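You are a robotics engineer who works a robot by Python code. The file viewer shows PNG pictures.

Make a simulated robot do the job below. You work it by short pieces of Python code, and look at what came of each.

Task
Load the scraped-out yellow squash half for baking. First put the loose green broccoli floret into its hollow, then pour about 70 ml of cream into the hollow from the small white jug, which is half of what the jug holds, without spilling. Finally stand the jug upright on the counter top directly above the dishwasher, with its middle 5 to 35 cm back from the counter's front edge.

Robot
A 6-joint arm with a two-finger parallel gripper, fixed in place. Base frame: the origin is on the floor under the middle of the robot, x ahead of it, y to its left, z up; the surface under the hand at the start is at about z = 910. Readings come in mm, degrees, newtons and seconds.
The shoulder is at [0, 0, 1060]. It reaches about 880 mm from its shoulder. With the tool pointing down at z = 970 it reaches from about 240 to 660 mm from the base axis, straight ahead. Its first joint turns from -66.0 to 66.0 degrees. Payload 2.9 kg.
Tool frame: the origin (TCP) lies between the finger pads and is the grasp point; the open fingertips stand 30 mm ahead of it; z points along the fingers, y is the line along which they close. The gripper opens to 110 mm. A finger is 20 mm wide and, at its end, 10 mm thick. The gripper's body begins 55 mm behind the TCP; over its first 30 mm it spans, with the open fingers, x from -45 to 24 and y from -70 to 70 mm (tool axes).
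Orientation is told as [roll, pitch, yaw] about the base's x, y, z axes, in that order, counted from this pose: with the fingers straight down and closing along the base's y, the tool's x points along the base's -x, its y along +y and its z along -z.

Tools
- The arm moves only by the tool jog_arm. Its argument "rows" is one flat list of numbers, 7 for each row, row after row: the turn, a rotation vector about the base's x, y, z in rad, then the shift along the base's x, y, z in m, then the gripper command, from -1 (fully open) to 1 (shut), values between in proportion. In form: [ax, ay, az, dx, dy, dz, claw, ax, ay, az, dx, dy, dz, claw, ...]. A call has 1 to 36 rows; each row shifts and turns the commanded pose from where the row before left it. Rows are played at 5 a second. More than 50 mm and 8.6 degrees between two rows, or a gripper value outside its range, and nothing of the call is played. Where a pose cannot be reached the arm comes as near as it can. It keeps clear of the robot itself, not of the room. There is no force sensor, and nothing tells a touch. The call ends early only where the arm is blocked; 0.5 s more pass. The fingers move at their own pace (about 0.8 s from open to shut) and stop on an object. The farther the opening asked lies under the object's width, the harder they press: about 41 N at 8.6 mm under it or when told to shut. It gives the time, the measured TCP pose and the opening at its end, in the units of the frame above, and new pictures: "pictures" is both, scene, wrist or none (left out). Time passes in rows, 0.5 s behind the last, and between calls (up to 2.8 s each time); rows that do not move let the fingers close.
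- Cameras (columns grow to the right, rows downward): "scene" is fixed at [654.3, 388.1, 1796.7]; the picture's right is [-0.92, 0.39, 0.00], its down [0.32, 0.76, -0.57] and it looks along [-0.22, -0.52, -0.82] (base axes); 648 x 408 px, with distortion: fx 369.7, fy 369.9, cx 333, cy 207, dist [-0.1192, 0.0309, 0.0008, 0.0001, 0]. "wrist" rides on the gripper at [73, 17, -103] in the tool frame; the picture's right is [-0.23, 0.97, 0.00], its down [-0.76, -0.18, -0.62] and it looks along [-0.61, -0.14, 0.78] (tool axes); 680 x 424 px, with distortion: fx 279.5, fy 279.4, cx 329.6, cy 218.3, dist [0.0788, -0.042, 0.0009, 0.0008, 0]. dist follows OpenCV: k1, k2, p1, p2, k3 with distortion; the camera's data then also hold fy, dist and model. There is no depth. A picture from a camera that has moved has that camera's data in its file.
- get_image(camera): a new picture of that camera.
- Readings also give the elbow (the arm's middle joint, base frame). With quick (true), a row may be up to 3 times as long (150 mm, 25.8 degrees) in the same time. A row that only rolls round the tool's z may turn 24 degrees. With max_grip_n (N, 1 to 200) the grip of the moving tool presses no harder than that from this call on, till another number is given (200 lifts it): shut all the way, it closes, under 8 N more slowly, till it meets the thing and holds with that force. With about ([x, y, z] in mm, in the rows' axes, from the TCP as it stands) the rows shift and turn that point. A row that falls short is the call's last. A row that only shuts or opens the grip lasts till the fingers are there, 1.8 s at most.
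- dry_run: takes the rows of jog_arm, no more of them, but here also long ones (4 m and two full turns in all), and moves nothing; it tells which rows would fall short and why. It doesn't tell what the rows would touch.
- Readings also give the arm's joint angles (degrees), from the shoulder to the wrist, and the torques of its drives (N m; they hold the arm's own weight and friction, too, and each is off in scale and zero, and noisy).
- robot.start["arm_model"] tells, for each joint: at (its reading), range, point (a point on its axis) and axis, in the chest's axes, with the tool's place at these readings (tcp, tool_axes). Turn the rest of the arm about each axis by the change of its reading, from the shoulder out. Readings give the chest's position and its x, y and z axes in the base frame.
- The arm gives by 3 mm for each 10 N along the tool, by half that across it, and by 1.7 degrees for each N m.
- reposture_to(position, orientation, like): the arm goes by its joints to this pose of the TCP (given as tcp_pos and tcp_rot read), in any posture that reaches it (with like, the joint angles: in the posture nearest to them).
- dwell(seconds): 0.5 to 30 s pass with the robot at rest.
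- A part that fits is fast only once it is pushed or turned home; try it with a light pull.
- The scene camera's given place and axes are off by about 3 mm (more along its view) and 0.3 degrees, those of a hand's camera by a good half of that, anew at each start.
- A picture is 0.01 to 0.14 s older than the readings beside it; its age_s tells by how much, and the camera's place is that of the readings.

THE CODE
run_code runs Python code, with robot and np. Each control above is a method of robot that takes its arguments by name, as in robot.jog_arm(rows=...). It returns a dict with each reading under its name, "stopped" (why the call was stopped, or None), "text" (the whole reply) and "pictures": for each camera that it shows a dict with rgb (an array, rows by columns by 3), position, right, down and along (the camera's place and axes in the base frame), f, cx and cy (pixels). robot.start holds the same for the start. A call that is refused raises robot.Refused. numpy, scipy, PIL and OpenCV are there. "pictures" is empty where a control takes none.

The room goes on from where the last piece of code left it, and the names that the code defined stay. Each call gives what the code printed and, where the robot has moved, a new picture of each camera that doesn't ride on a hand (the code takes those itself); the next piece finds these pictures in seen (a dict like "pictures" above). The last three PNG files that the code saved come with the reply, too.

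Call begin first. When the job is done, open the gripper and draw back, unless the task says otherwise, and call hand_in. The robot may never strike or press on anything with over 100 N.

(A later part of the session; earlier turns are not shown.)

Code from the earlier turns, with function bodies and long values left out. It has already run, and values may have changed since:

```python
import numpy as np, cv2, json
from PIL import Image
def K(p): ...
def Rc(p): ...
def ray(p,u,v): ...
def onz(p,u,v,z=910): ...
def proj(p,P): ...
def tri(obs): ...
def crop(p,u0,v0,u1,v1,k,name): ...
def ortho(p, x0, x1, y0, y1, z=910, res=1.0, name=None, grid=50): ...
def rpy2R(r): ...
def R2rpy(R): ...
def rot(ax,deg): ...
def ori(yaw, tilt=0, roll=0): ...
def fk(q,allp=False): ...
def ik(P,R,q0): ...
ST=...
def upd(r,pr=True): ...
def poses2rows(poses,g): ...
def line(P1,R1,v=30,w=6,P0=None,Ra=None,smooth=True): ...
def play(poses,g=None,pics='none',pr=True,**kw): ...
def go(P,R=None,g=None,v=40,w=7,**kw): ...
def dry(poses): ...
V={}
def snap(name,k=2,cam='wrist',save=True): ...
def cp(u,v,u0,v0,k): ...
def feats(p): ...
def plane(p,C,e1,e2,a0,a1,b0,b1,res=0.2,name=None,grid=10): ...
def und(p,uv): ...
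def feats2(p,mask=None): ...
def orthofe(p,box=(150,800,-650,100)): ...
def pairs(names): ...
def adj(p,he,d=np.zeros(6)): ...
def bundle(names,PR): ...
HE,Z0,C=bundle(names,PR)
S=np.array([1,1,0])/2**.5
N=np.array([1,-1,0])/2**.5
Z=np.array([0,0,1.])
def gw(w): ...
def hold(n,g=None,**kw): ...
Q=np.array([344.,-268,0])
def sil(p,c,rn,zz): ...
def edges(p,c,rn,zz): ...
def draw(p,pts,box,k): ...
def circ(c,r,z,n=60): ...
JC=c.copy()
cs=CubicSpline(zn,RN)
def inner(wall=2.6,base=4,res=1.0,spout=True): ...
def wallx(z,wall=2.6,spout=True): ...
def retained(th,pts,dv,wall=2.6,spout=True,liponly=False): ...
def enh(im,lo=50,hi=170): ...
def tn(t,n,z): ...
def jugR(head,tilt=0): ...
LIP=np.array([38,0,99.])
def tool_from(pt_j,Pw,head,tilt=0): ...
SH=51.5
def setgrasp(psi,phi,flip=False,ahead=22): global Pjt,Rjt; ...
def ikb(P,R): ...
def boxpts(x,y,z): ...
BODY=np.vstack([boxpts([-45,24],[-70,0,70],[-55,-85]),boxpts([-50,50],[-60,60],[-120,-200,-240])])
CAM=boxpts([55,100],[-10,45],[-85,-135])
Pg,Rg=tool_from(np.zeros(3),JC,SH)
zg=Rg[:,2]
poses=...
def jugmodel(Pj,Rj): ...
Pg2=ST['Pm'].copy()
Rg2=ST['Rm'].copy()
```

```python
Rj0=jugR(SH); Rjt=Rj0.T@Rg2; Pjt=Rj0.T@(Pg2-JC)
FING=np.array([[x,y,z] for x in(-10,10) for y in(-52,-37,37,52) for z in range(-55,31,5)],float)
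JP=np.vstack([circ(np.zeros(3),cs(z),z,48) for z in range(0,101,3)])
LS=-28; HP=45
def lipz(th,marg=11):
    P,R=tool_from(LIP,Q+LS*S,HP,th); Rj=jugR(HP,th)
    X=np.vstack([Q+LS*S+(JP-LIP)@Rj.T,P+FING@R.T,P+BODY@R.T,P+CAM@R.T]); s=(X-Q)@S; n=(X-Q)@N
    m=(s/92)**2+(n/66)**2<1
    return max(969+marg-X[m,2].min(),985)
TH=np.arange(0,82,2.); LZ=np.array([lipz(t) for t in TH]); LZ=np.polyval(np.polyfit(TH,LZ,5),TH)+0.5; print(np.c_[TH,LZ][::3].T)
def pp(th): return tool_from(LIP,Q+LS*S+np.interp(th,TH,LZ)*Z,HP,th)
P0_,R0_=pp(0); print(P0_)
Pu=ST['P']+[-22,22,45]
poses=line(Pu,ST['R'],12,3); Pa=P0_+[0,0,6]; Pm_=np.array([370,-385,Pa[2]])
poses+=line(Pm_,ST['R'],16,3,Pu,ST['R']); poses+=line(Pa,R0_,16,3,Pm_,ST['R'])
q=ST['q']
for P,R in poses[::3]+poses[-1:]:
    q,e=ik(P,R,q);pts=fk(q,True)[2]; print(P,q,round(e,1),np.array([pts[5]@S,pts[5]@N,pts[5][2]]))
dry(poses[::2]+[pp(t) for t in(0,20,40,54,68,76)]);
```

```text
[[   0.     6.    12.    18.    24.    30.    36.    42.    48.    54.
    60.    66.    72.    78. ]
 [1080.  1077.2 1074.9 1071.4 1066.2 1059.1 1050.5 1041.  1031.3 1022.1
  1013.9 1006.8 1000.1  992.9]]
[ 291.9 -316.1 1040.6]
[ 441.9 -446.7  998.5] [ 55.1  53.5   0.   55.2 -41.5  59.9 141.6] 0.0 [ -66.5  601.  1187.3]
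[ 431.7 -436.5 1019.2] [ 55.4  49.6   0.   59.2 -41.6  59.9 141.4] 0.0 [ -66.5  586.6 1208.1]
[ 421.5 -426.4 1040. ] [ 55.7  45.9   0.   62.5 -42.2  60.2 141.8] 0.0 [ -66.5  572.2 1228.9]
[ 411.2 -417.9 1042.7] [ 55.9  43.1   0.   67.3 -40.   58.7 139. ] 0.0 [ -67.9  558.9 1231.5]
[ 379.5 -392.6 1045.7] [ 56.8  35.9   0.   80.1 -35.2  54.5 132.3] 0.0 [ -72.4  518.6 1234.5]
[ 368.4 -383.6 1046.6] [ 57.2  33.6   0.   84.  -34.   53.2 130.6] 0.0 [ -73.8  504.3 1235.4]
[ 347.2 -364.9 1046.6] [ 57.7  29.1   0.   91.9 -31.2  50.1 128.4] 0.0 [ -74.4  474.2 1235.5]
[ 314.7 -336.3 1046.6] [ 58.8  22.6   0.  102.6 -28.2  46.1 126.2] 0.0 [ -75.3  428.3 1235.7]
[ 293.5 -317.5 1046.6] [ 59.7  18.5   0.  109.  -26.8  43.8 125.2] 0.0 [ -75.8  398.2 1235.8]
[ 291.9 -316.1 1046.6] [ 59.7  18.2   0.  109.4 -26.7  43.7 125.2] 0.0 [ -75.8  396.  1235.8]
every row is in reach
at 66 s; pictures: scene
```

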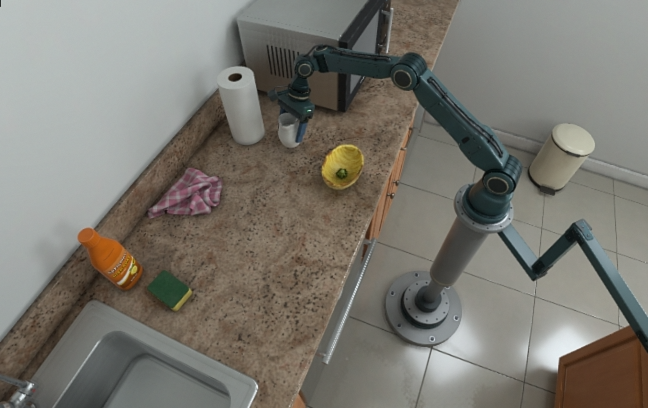

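```python
play(poses)
TH_=[0.]
def tilt(th1,rate,extra=0):
    th0=TH_[0]; n=max(1,int(np.ceil(abs(th1-th0)/rate*1.5))); s=(1-np.cos(np.pi*np.arange(1,n+1)/n))/2
    if n<4: s=np.arange(1,n+1)/n
    ps_=[pp(th0+(th1-th0)*a) for a in s]; ps_+=[ps_[-1]]*extra; r=play(ps_); TH_[0]=th1
    Rj=ST['Rm']@Rjt.T; print('  measured tilt',round(np.degrees(np.arccos(Rj[2,2])),2),'lip',ST['Pm']+Rj@(LIP-Pjt))
def look(n,sbox=(300,115,390,205)):
    w=snap(n,save=False); s=snap(n+'s',cam='scene',save=False); C[n]=adj(w,HE)
    a=Image.fromarray(w['rgb']).crop((90,0,450,300)).resize((1080,900),Image.BICUBIC); b=Image.fromarray(s['rgb']).crop(sbox).resize((720,720),Image.BICUBIC)
    im=Image.new('RGB',(1800,900)); im.paste(a,(0,0)); im.paste(b,(1080,0)); im.save(n+'.png')
go(*pp(0),v=5); tilt(42,3.5); look('p42')
```

```text
t 71.5 pos [291.7, -317.9, 1046.7] rot [0.3, 19.6, -164.9] w 73.7 q [59.6, 18.2, 0.0, 109.5, -26.5, 43.7, 125.2] tq [0.0, -11.33, 0.8, -6.27, -0.73, -0.23, -0.02] stop None err [-0.2 -1.8  0.1] 0.27
t 72.3 pos [292.3, -317.2, 1039.6] rot [0.2, 19.7, -164.6] w 73.7 q [59.5, 18.7, 0.0, 109.9, -26.1, 42.8, 124.5] tq [-0.01, -12.04, 0.68, -5.79, -0.61, -0.29, 0.02] stop None err [ 0.4 -1.1 -1. ] 0.19
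t 76.1 pos [281.0, -327.8, 1040.7] rot [20.5, -17.1, -164.3] w 73.7 q [32.9, 19.5, 0.0, 111.4, 34.1, 38.7, 104.1] tq [-0.32, -12.34, 0.81, -5.37, 0.88, -0.46, 0.02] stop None err [-0.  -0.8  0.3] 0.13
  measured tilt 41.9 lip [ 324.1 -288.6 1041.4]
at 77 s; pictures: scene, p42.png
```

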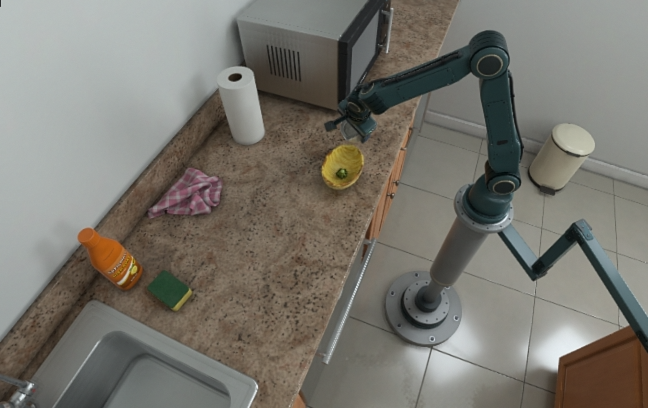

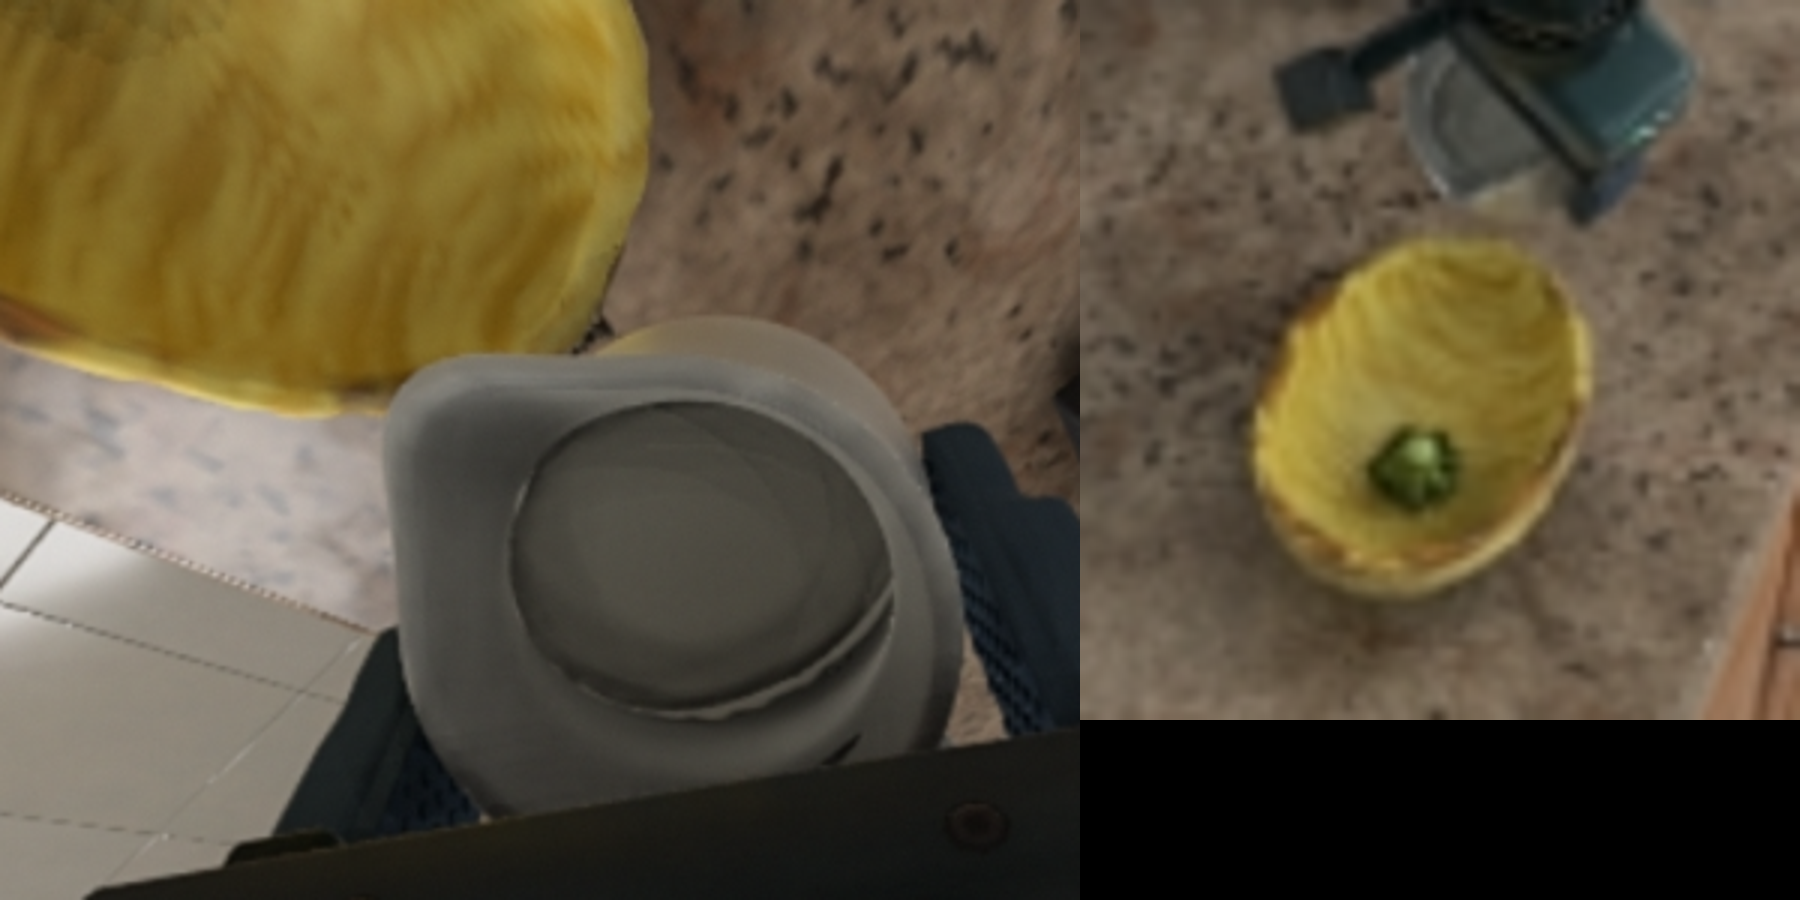

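```python
PTS,DV=inner(2.6,4)
def wl(n,vol,dj=np.zeros(3),wall=2.6):
    p=V[n]; Rj=p['Rt']@Rjt.T; Pj=p['tcp']-Rj@Pjt+Rj@dj; up=Rj[2]
    h=np.sort(PTS@up)[int(vol/DV)]; out=[]
    zz=np.arange(4,100,.1)
    for a in np.radians(np.arange(-180,180,3)):
        r=cs(zz)-wall+9*np.clip((zz-78)/22,0,1)**1.3*np.exp(-(a/0.36)**2); X=np.c_[r*np.cos(a),r*np.sin(a),zz]; f=X@up-h
        for i in np.where(np.diff(np.sign(f)))[0]: out.append(X[i])
    return Pj+np.array(out)@Rj.T
def jm(n,dj=np.zeros(3)):
    p=V[n]; Rj=p['Rt']@Rjt.T; return jugmodel(p['tcp']-Rj@Pjt+Rj@dj,Rj)
tilt(50,1.5,3); look('p50')
Image.fromarray(np.hstack([enh(draw(C[n],jm(n)+[(wl(n,140),(255,255,0)),(wl(n,125),(255,0,255))],(205,90,425,290),4),30,150) for n in('p42','p50')])).save('c.png')
```

```text
t 78.9 pos [282.3, -327.7, 1036.7] rot [24.9, -24.1, -165.7] w 73.7 q [28.3, 22.7, 0.0, 111.4, 43.9, 36.0, 102.4] tq [0.15, -12.39, 0.73, -5.33, 1.06, -0.43, 0.04] stop None err [ 0.9 -1.   1. ] 0.25
  measured tilt 50.02 lip [ 325.  -288.7 1029.2]
at 79 s; pictures: scene, p50.png, c.png
```

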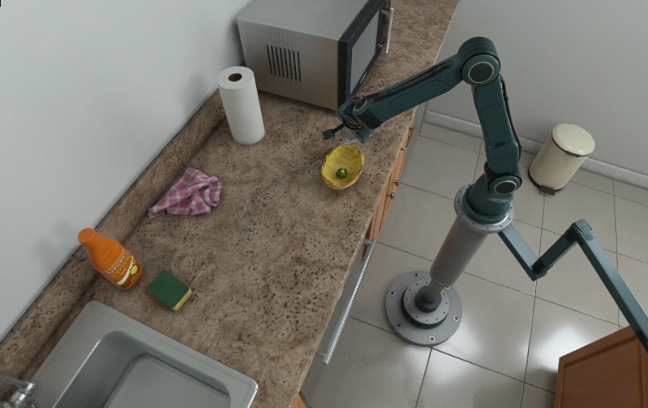

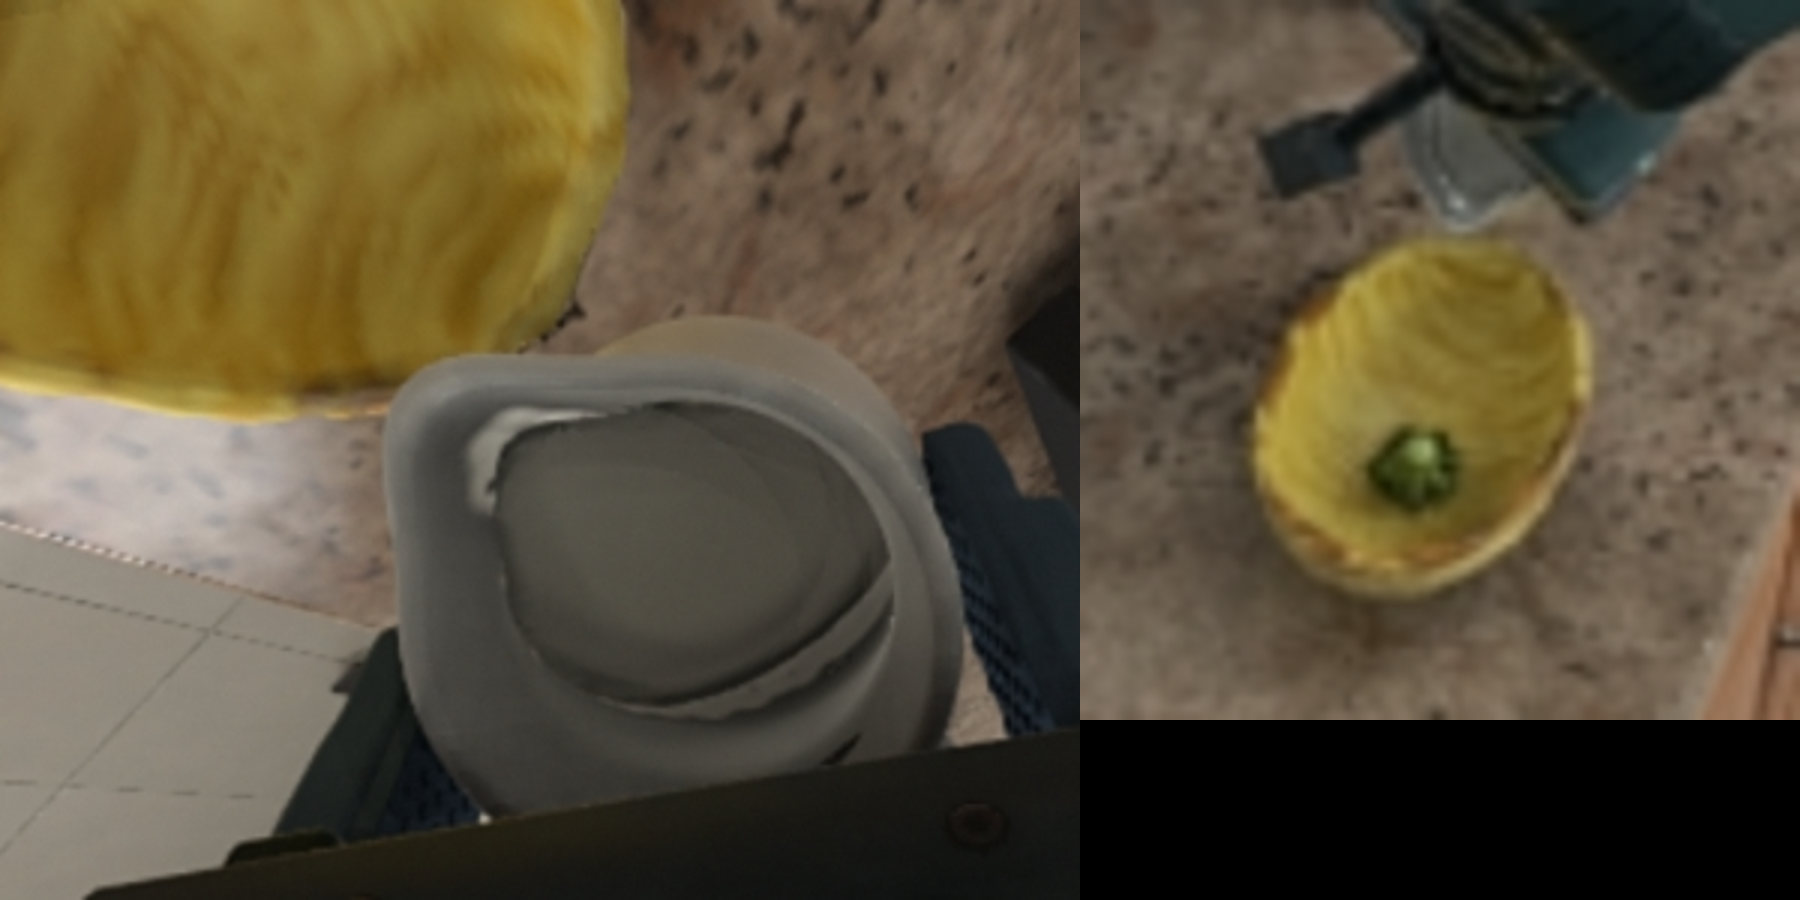

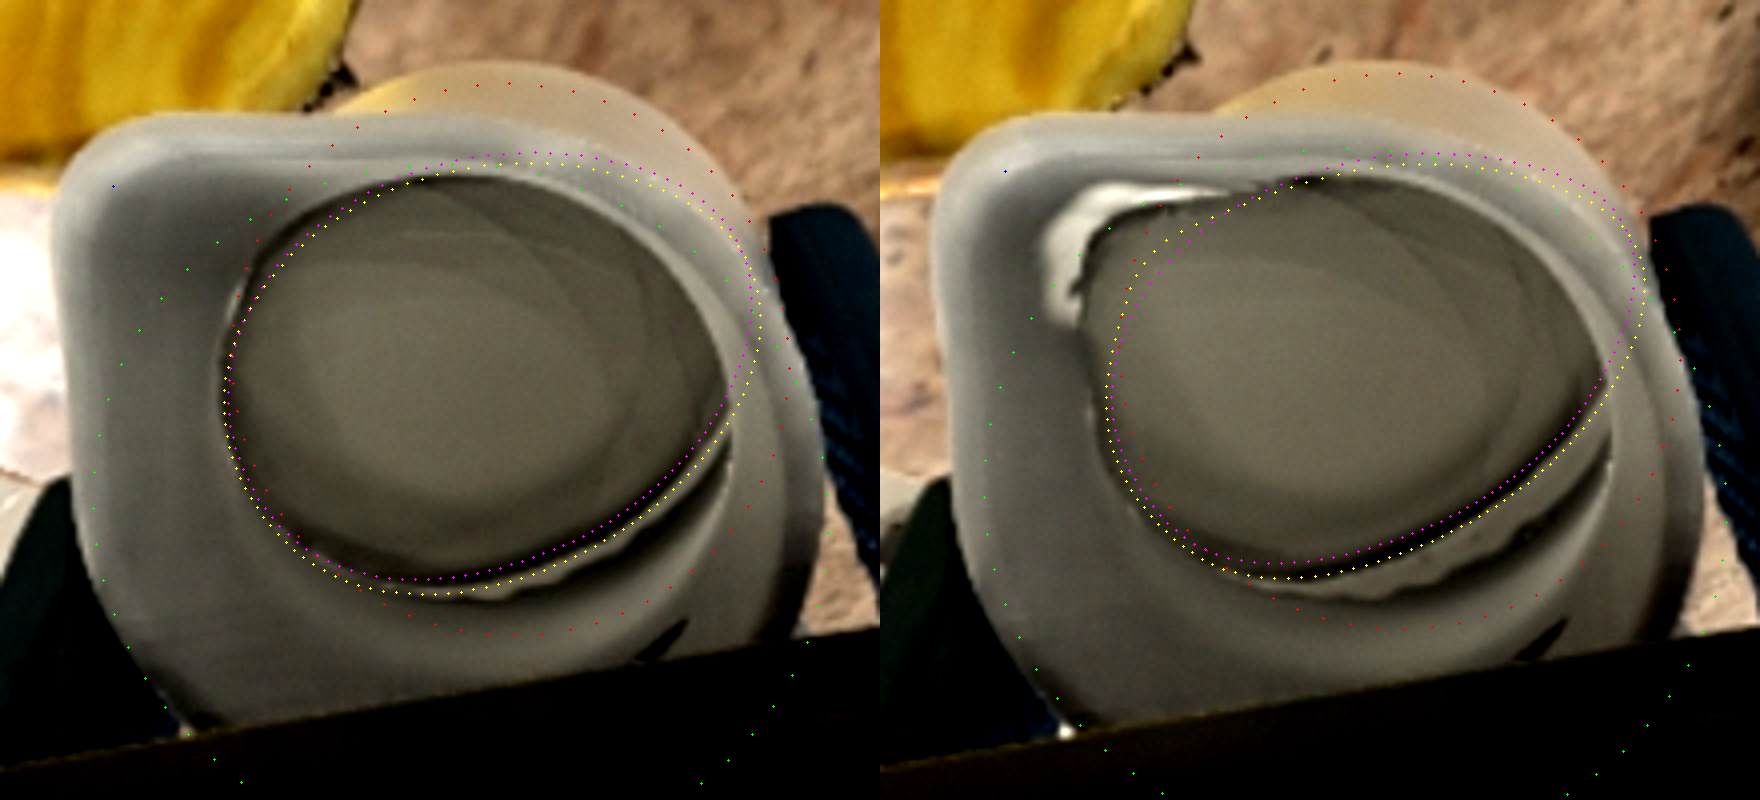

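```python
tilt(52,1,5); look('p52')
tilt(54,1,5); look('p54')
```

```text
t 80.9 pos [280.9, -325.9, 1034.5] rot [25.9, -26.1, -166.3] w 73.7 q [27.1, 23.7, 0.0, 111.3, 46.4, 35.6, 102.0] tq [0.23, -12.29, 0.91, -5.17, 1.19, -0.46, 0.02] stop None err [-0.7  0.5 -0.1] 0.24
  measured tilt 52.2 lip [ 323.5 -287.2 1024.8]
t 82.6 pos [283.0, -326.5, 1034.2] rot [27.2, -27.6, -166.8] w 73.7 q [26.1, 24.5, 0.0, 111.4, 48.4, 34.8, 102.0] tq [0.05, -12.62, 0.76, -5.02, 1.26, -0.47, 0.03] stop None err [ 1.2 -0.3  0.5] 0.17
  measured tilt 54.09 lip [ 325.3 -288.  1022.6]
at 83 s; pictures: scene, p52.png, p54.png
```

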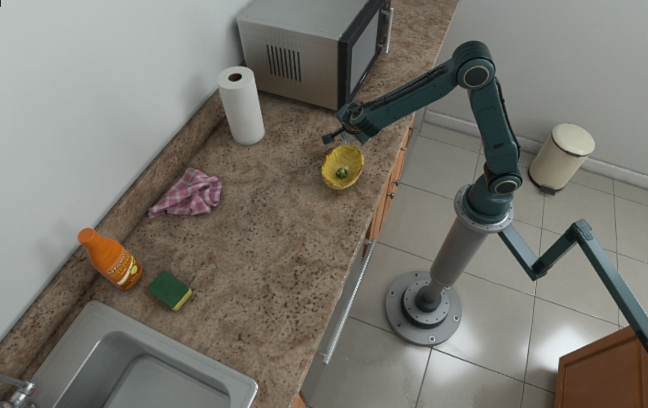

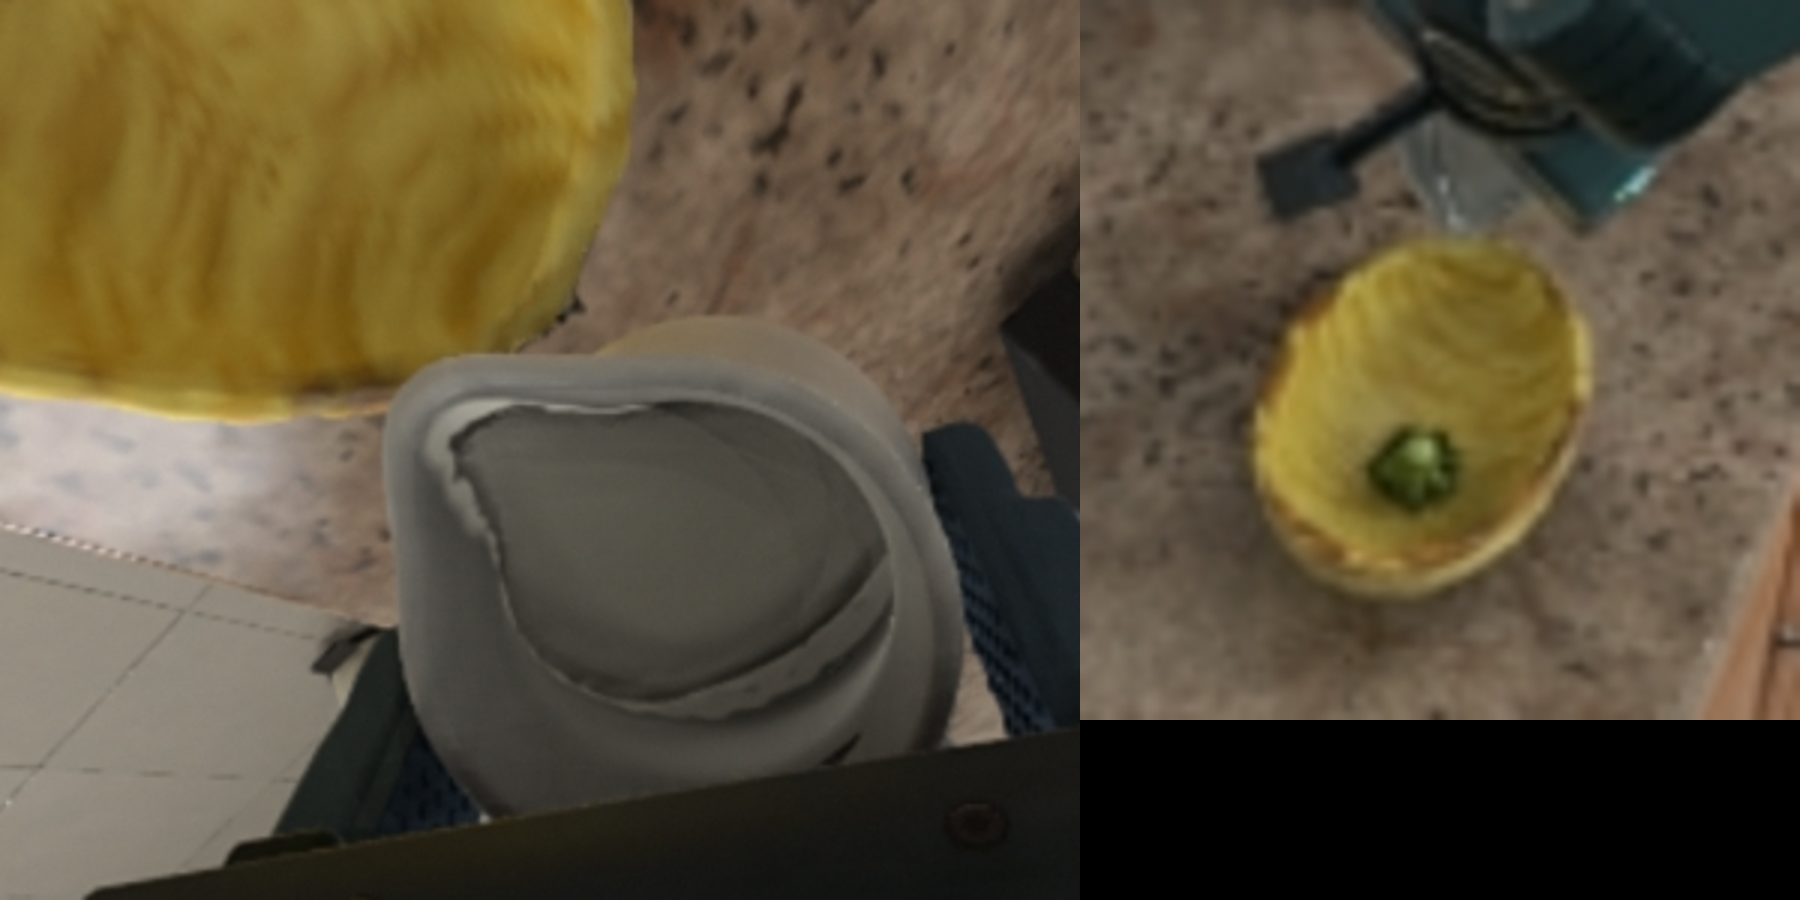

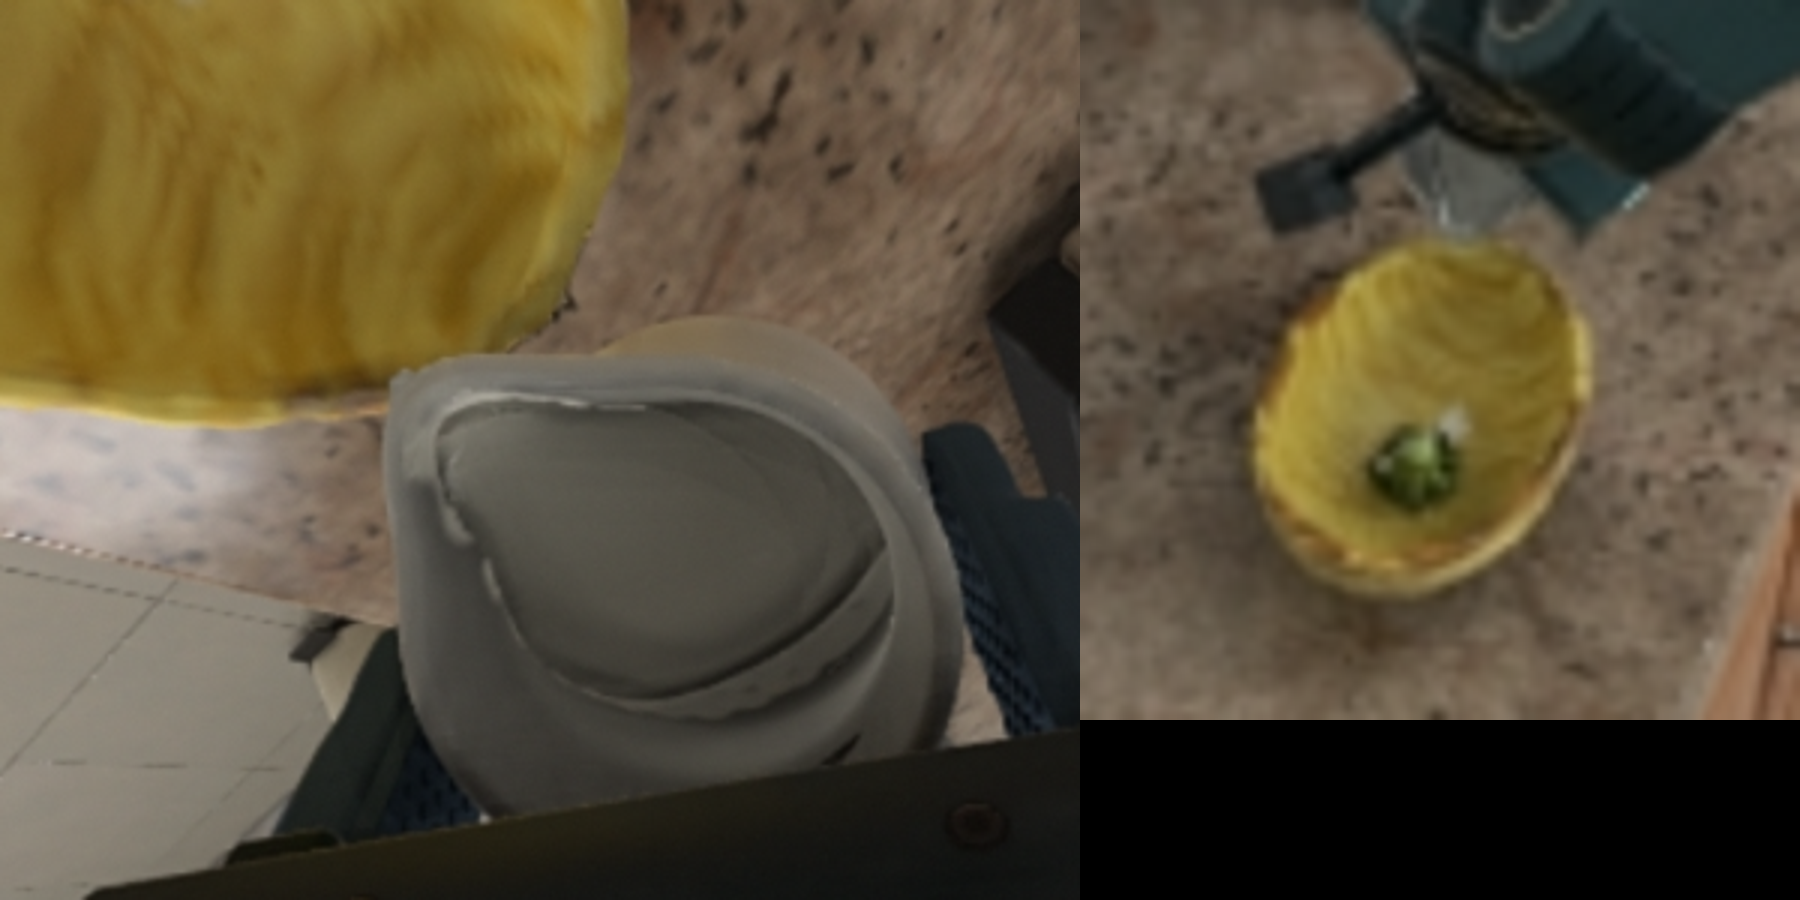

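```python
tilt(58,0.7); look('p58')
tilt(62,0.7,8); look('p62')
```

```text
t 84.5 pos [284.3, -323.9, 1032.1] rot [29.7, -30.9, -168.2] w 73.7 q [23.9, 26.4, 0.0, 111.3, 53.0, 33.6, 101.6] tq [-0.02, -12.23, 0.65, -4.58, 1.47, -0.6, 0.06] stop None err [1.8 1.6 0.1] 0.16
  measured tilt 58.04 lip [ 326.  -286.2 1016.6]
t 89.7 pos [283.3, -325.5, 1031.2] rot [32.0, -34.3, -169.5] w 73.7 q [22.3, 28.6, 0.0, 110.9, 57.0, 32.7, 100.9] tq [0.08, -12.62, 0.74, -4.46, 1.46, -0.51, 0.02] stop None err [-0.1 -0.8  0.4] 0.18
  measured tilt 61.94 lip [ 324.2 -288.7 1011.9]
at 90 s; pictures: scene, p58.png, p62.png
```

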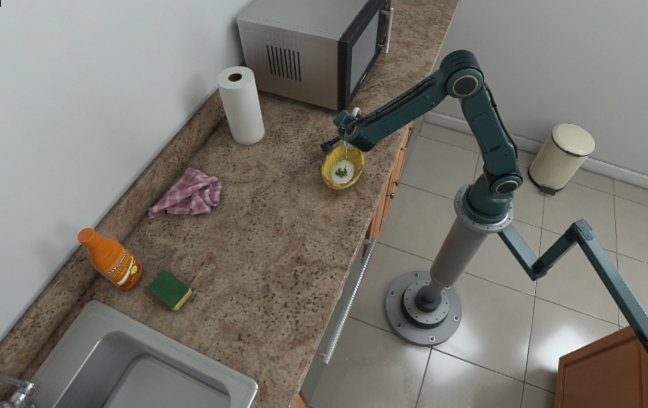

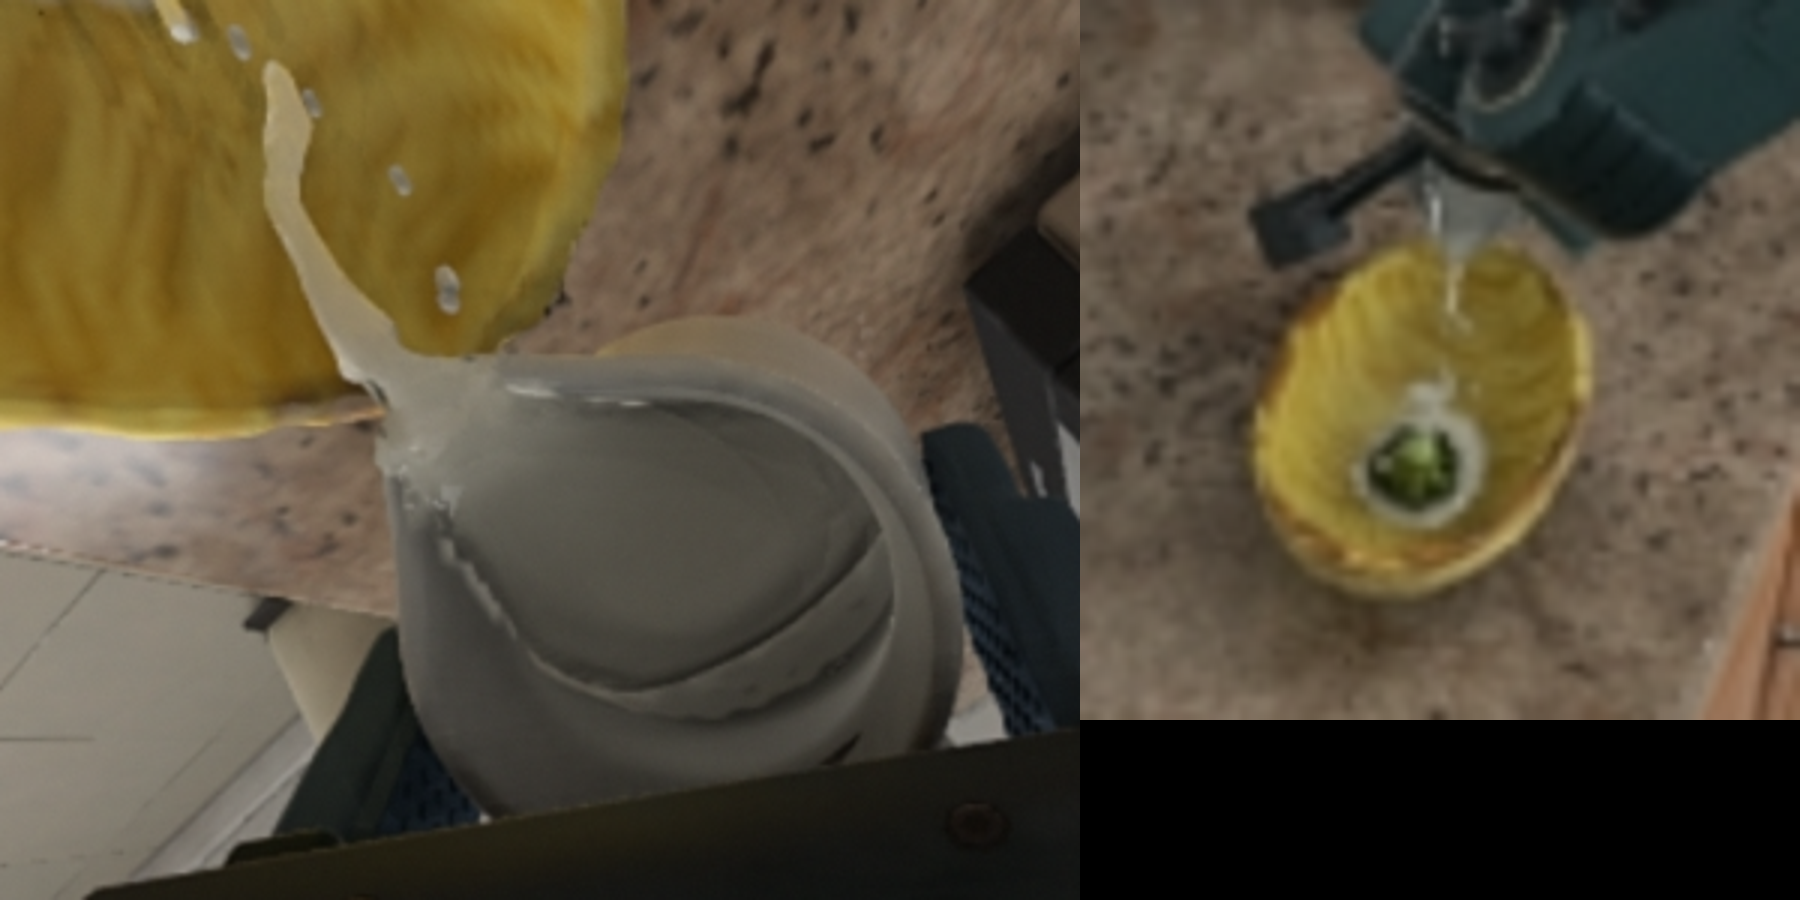

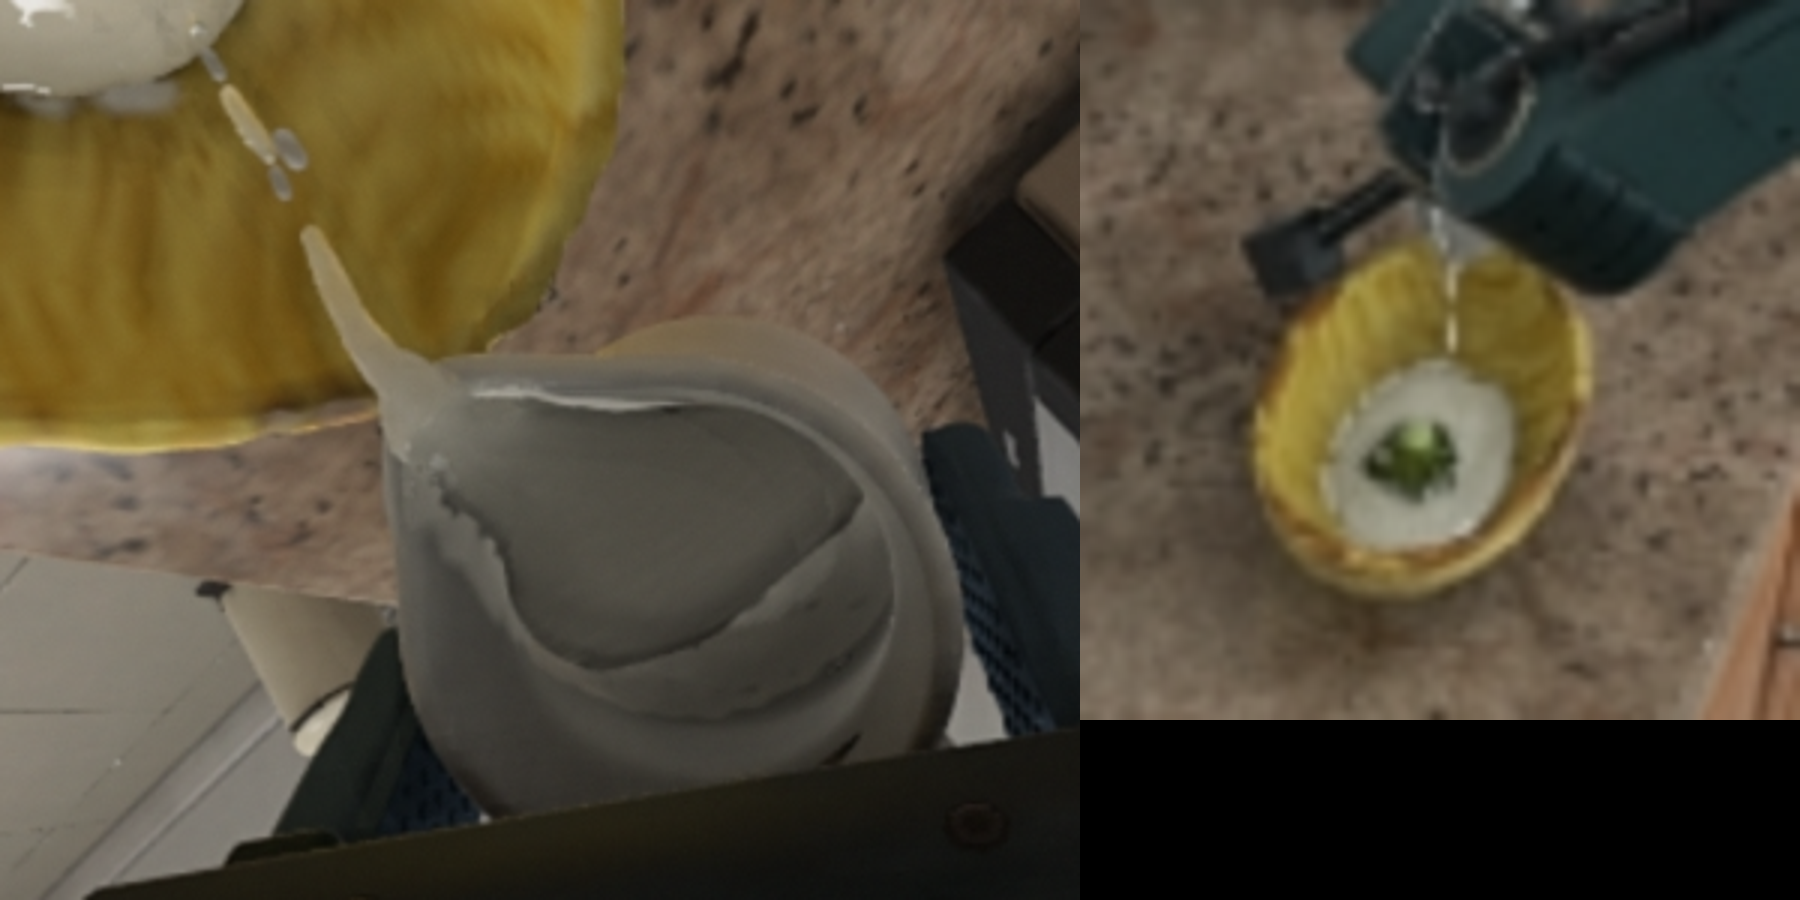

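```python
upd(robot.dwell(seconds=3)); look('p62b')
tilt(45,2.5,5)
Pv,Rv=tool_from(LIP,Q+35*S+15*N+1075*Z,HP,45); print(ik(Pv,Rv,ST['q']))
go(ST['P']+15*Z,v=8); go(Pv,Rv,v=12); hold(5); look('v1')
Image.fromarray(np.hstack([plane(C['v1'],[Q[0],Q[1],935],S,N,-90,90,-70,70,0.2,None,10),plane(C['v1'],[Q[0],Q[1],968],S,N,-90,90,-70,70,0.2,None,10)])).save('c.png')
```

```text
t 96.6 pos [283.4, -325.5, 1031.2] rot [32.0, -34.3, -169.5] w 73.7 q [22.3, 28.5, 0.0, 110.9, 57.0, 32.7, 100.9] tq [-0.04, -12.7, 0.8, -4.6, 1.48, -0.51, 0.05] stop None err [ 0.  -0.8  0.4] 0.18
t 100.6 pos [282.0, -326.7, 1038.5] rot [22.3, -19.9, -164.9] w 73.7 q [30.9, 20.6, 0.0, 111.5, 38.2, 37.5, 103.6] tq [0.21, -11.7, 0.93, -5.53, 0.92, -0.38, 0.03] stop None err [ 0.9  0.3 -0.1] 0.26
  measured tilt 45.18 lip [ 325.1 -287.5 1035.9]
(array([ 22.5,  22.1,   0. , 101.1,  46.7,  47.7, 100.6]), 8.453756121754363e-12)
t 101.5 pos [281.8, -327.0, 1053.5] rot [22.4, -19.9, -164.9] w 73.7 q [30.8, 19.4, 0.0, 110.3, 39.4, 39.4, 101.7] tq [-0.15, -11.92, 0.83, -5.71, 0.94, -0.38, 0.01] stop None err [ 0.7 -0.  -0.1] 0.35
t 104.0 pos [336.3, -292.8, 1077.3] rot [22.3, -19.9, -164.9] w 73.7 q [22.3, 22.1, 0.0, 101.3, 46.8, 47.5, 100.8] tq [-0.03, -12.63, 0.88, -5.89, 0.86, -0.4, 0.02] stop None err [ 0.1  0.2 -0.1] 0.26
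t 105.3 pos [336.1, -292.9, 1077.3] rot [22.3, -19.9, -164.9] w 73.7 q [22.3, 22.1, 0.0, 101.3, 46.8, 47.4, 100.8] tq [0.13, -12.51, 0.83, -5.57, 0.83, -0.41, 0.03] stop None err [-0.1  0.1 -0.1] 0.26
at 105 s; pictures: scene, p62b.png, v1.png, c.png
```

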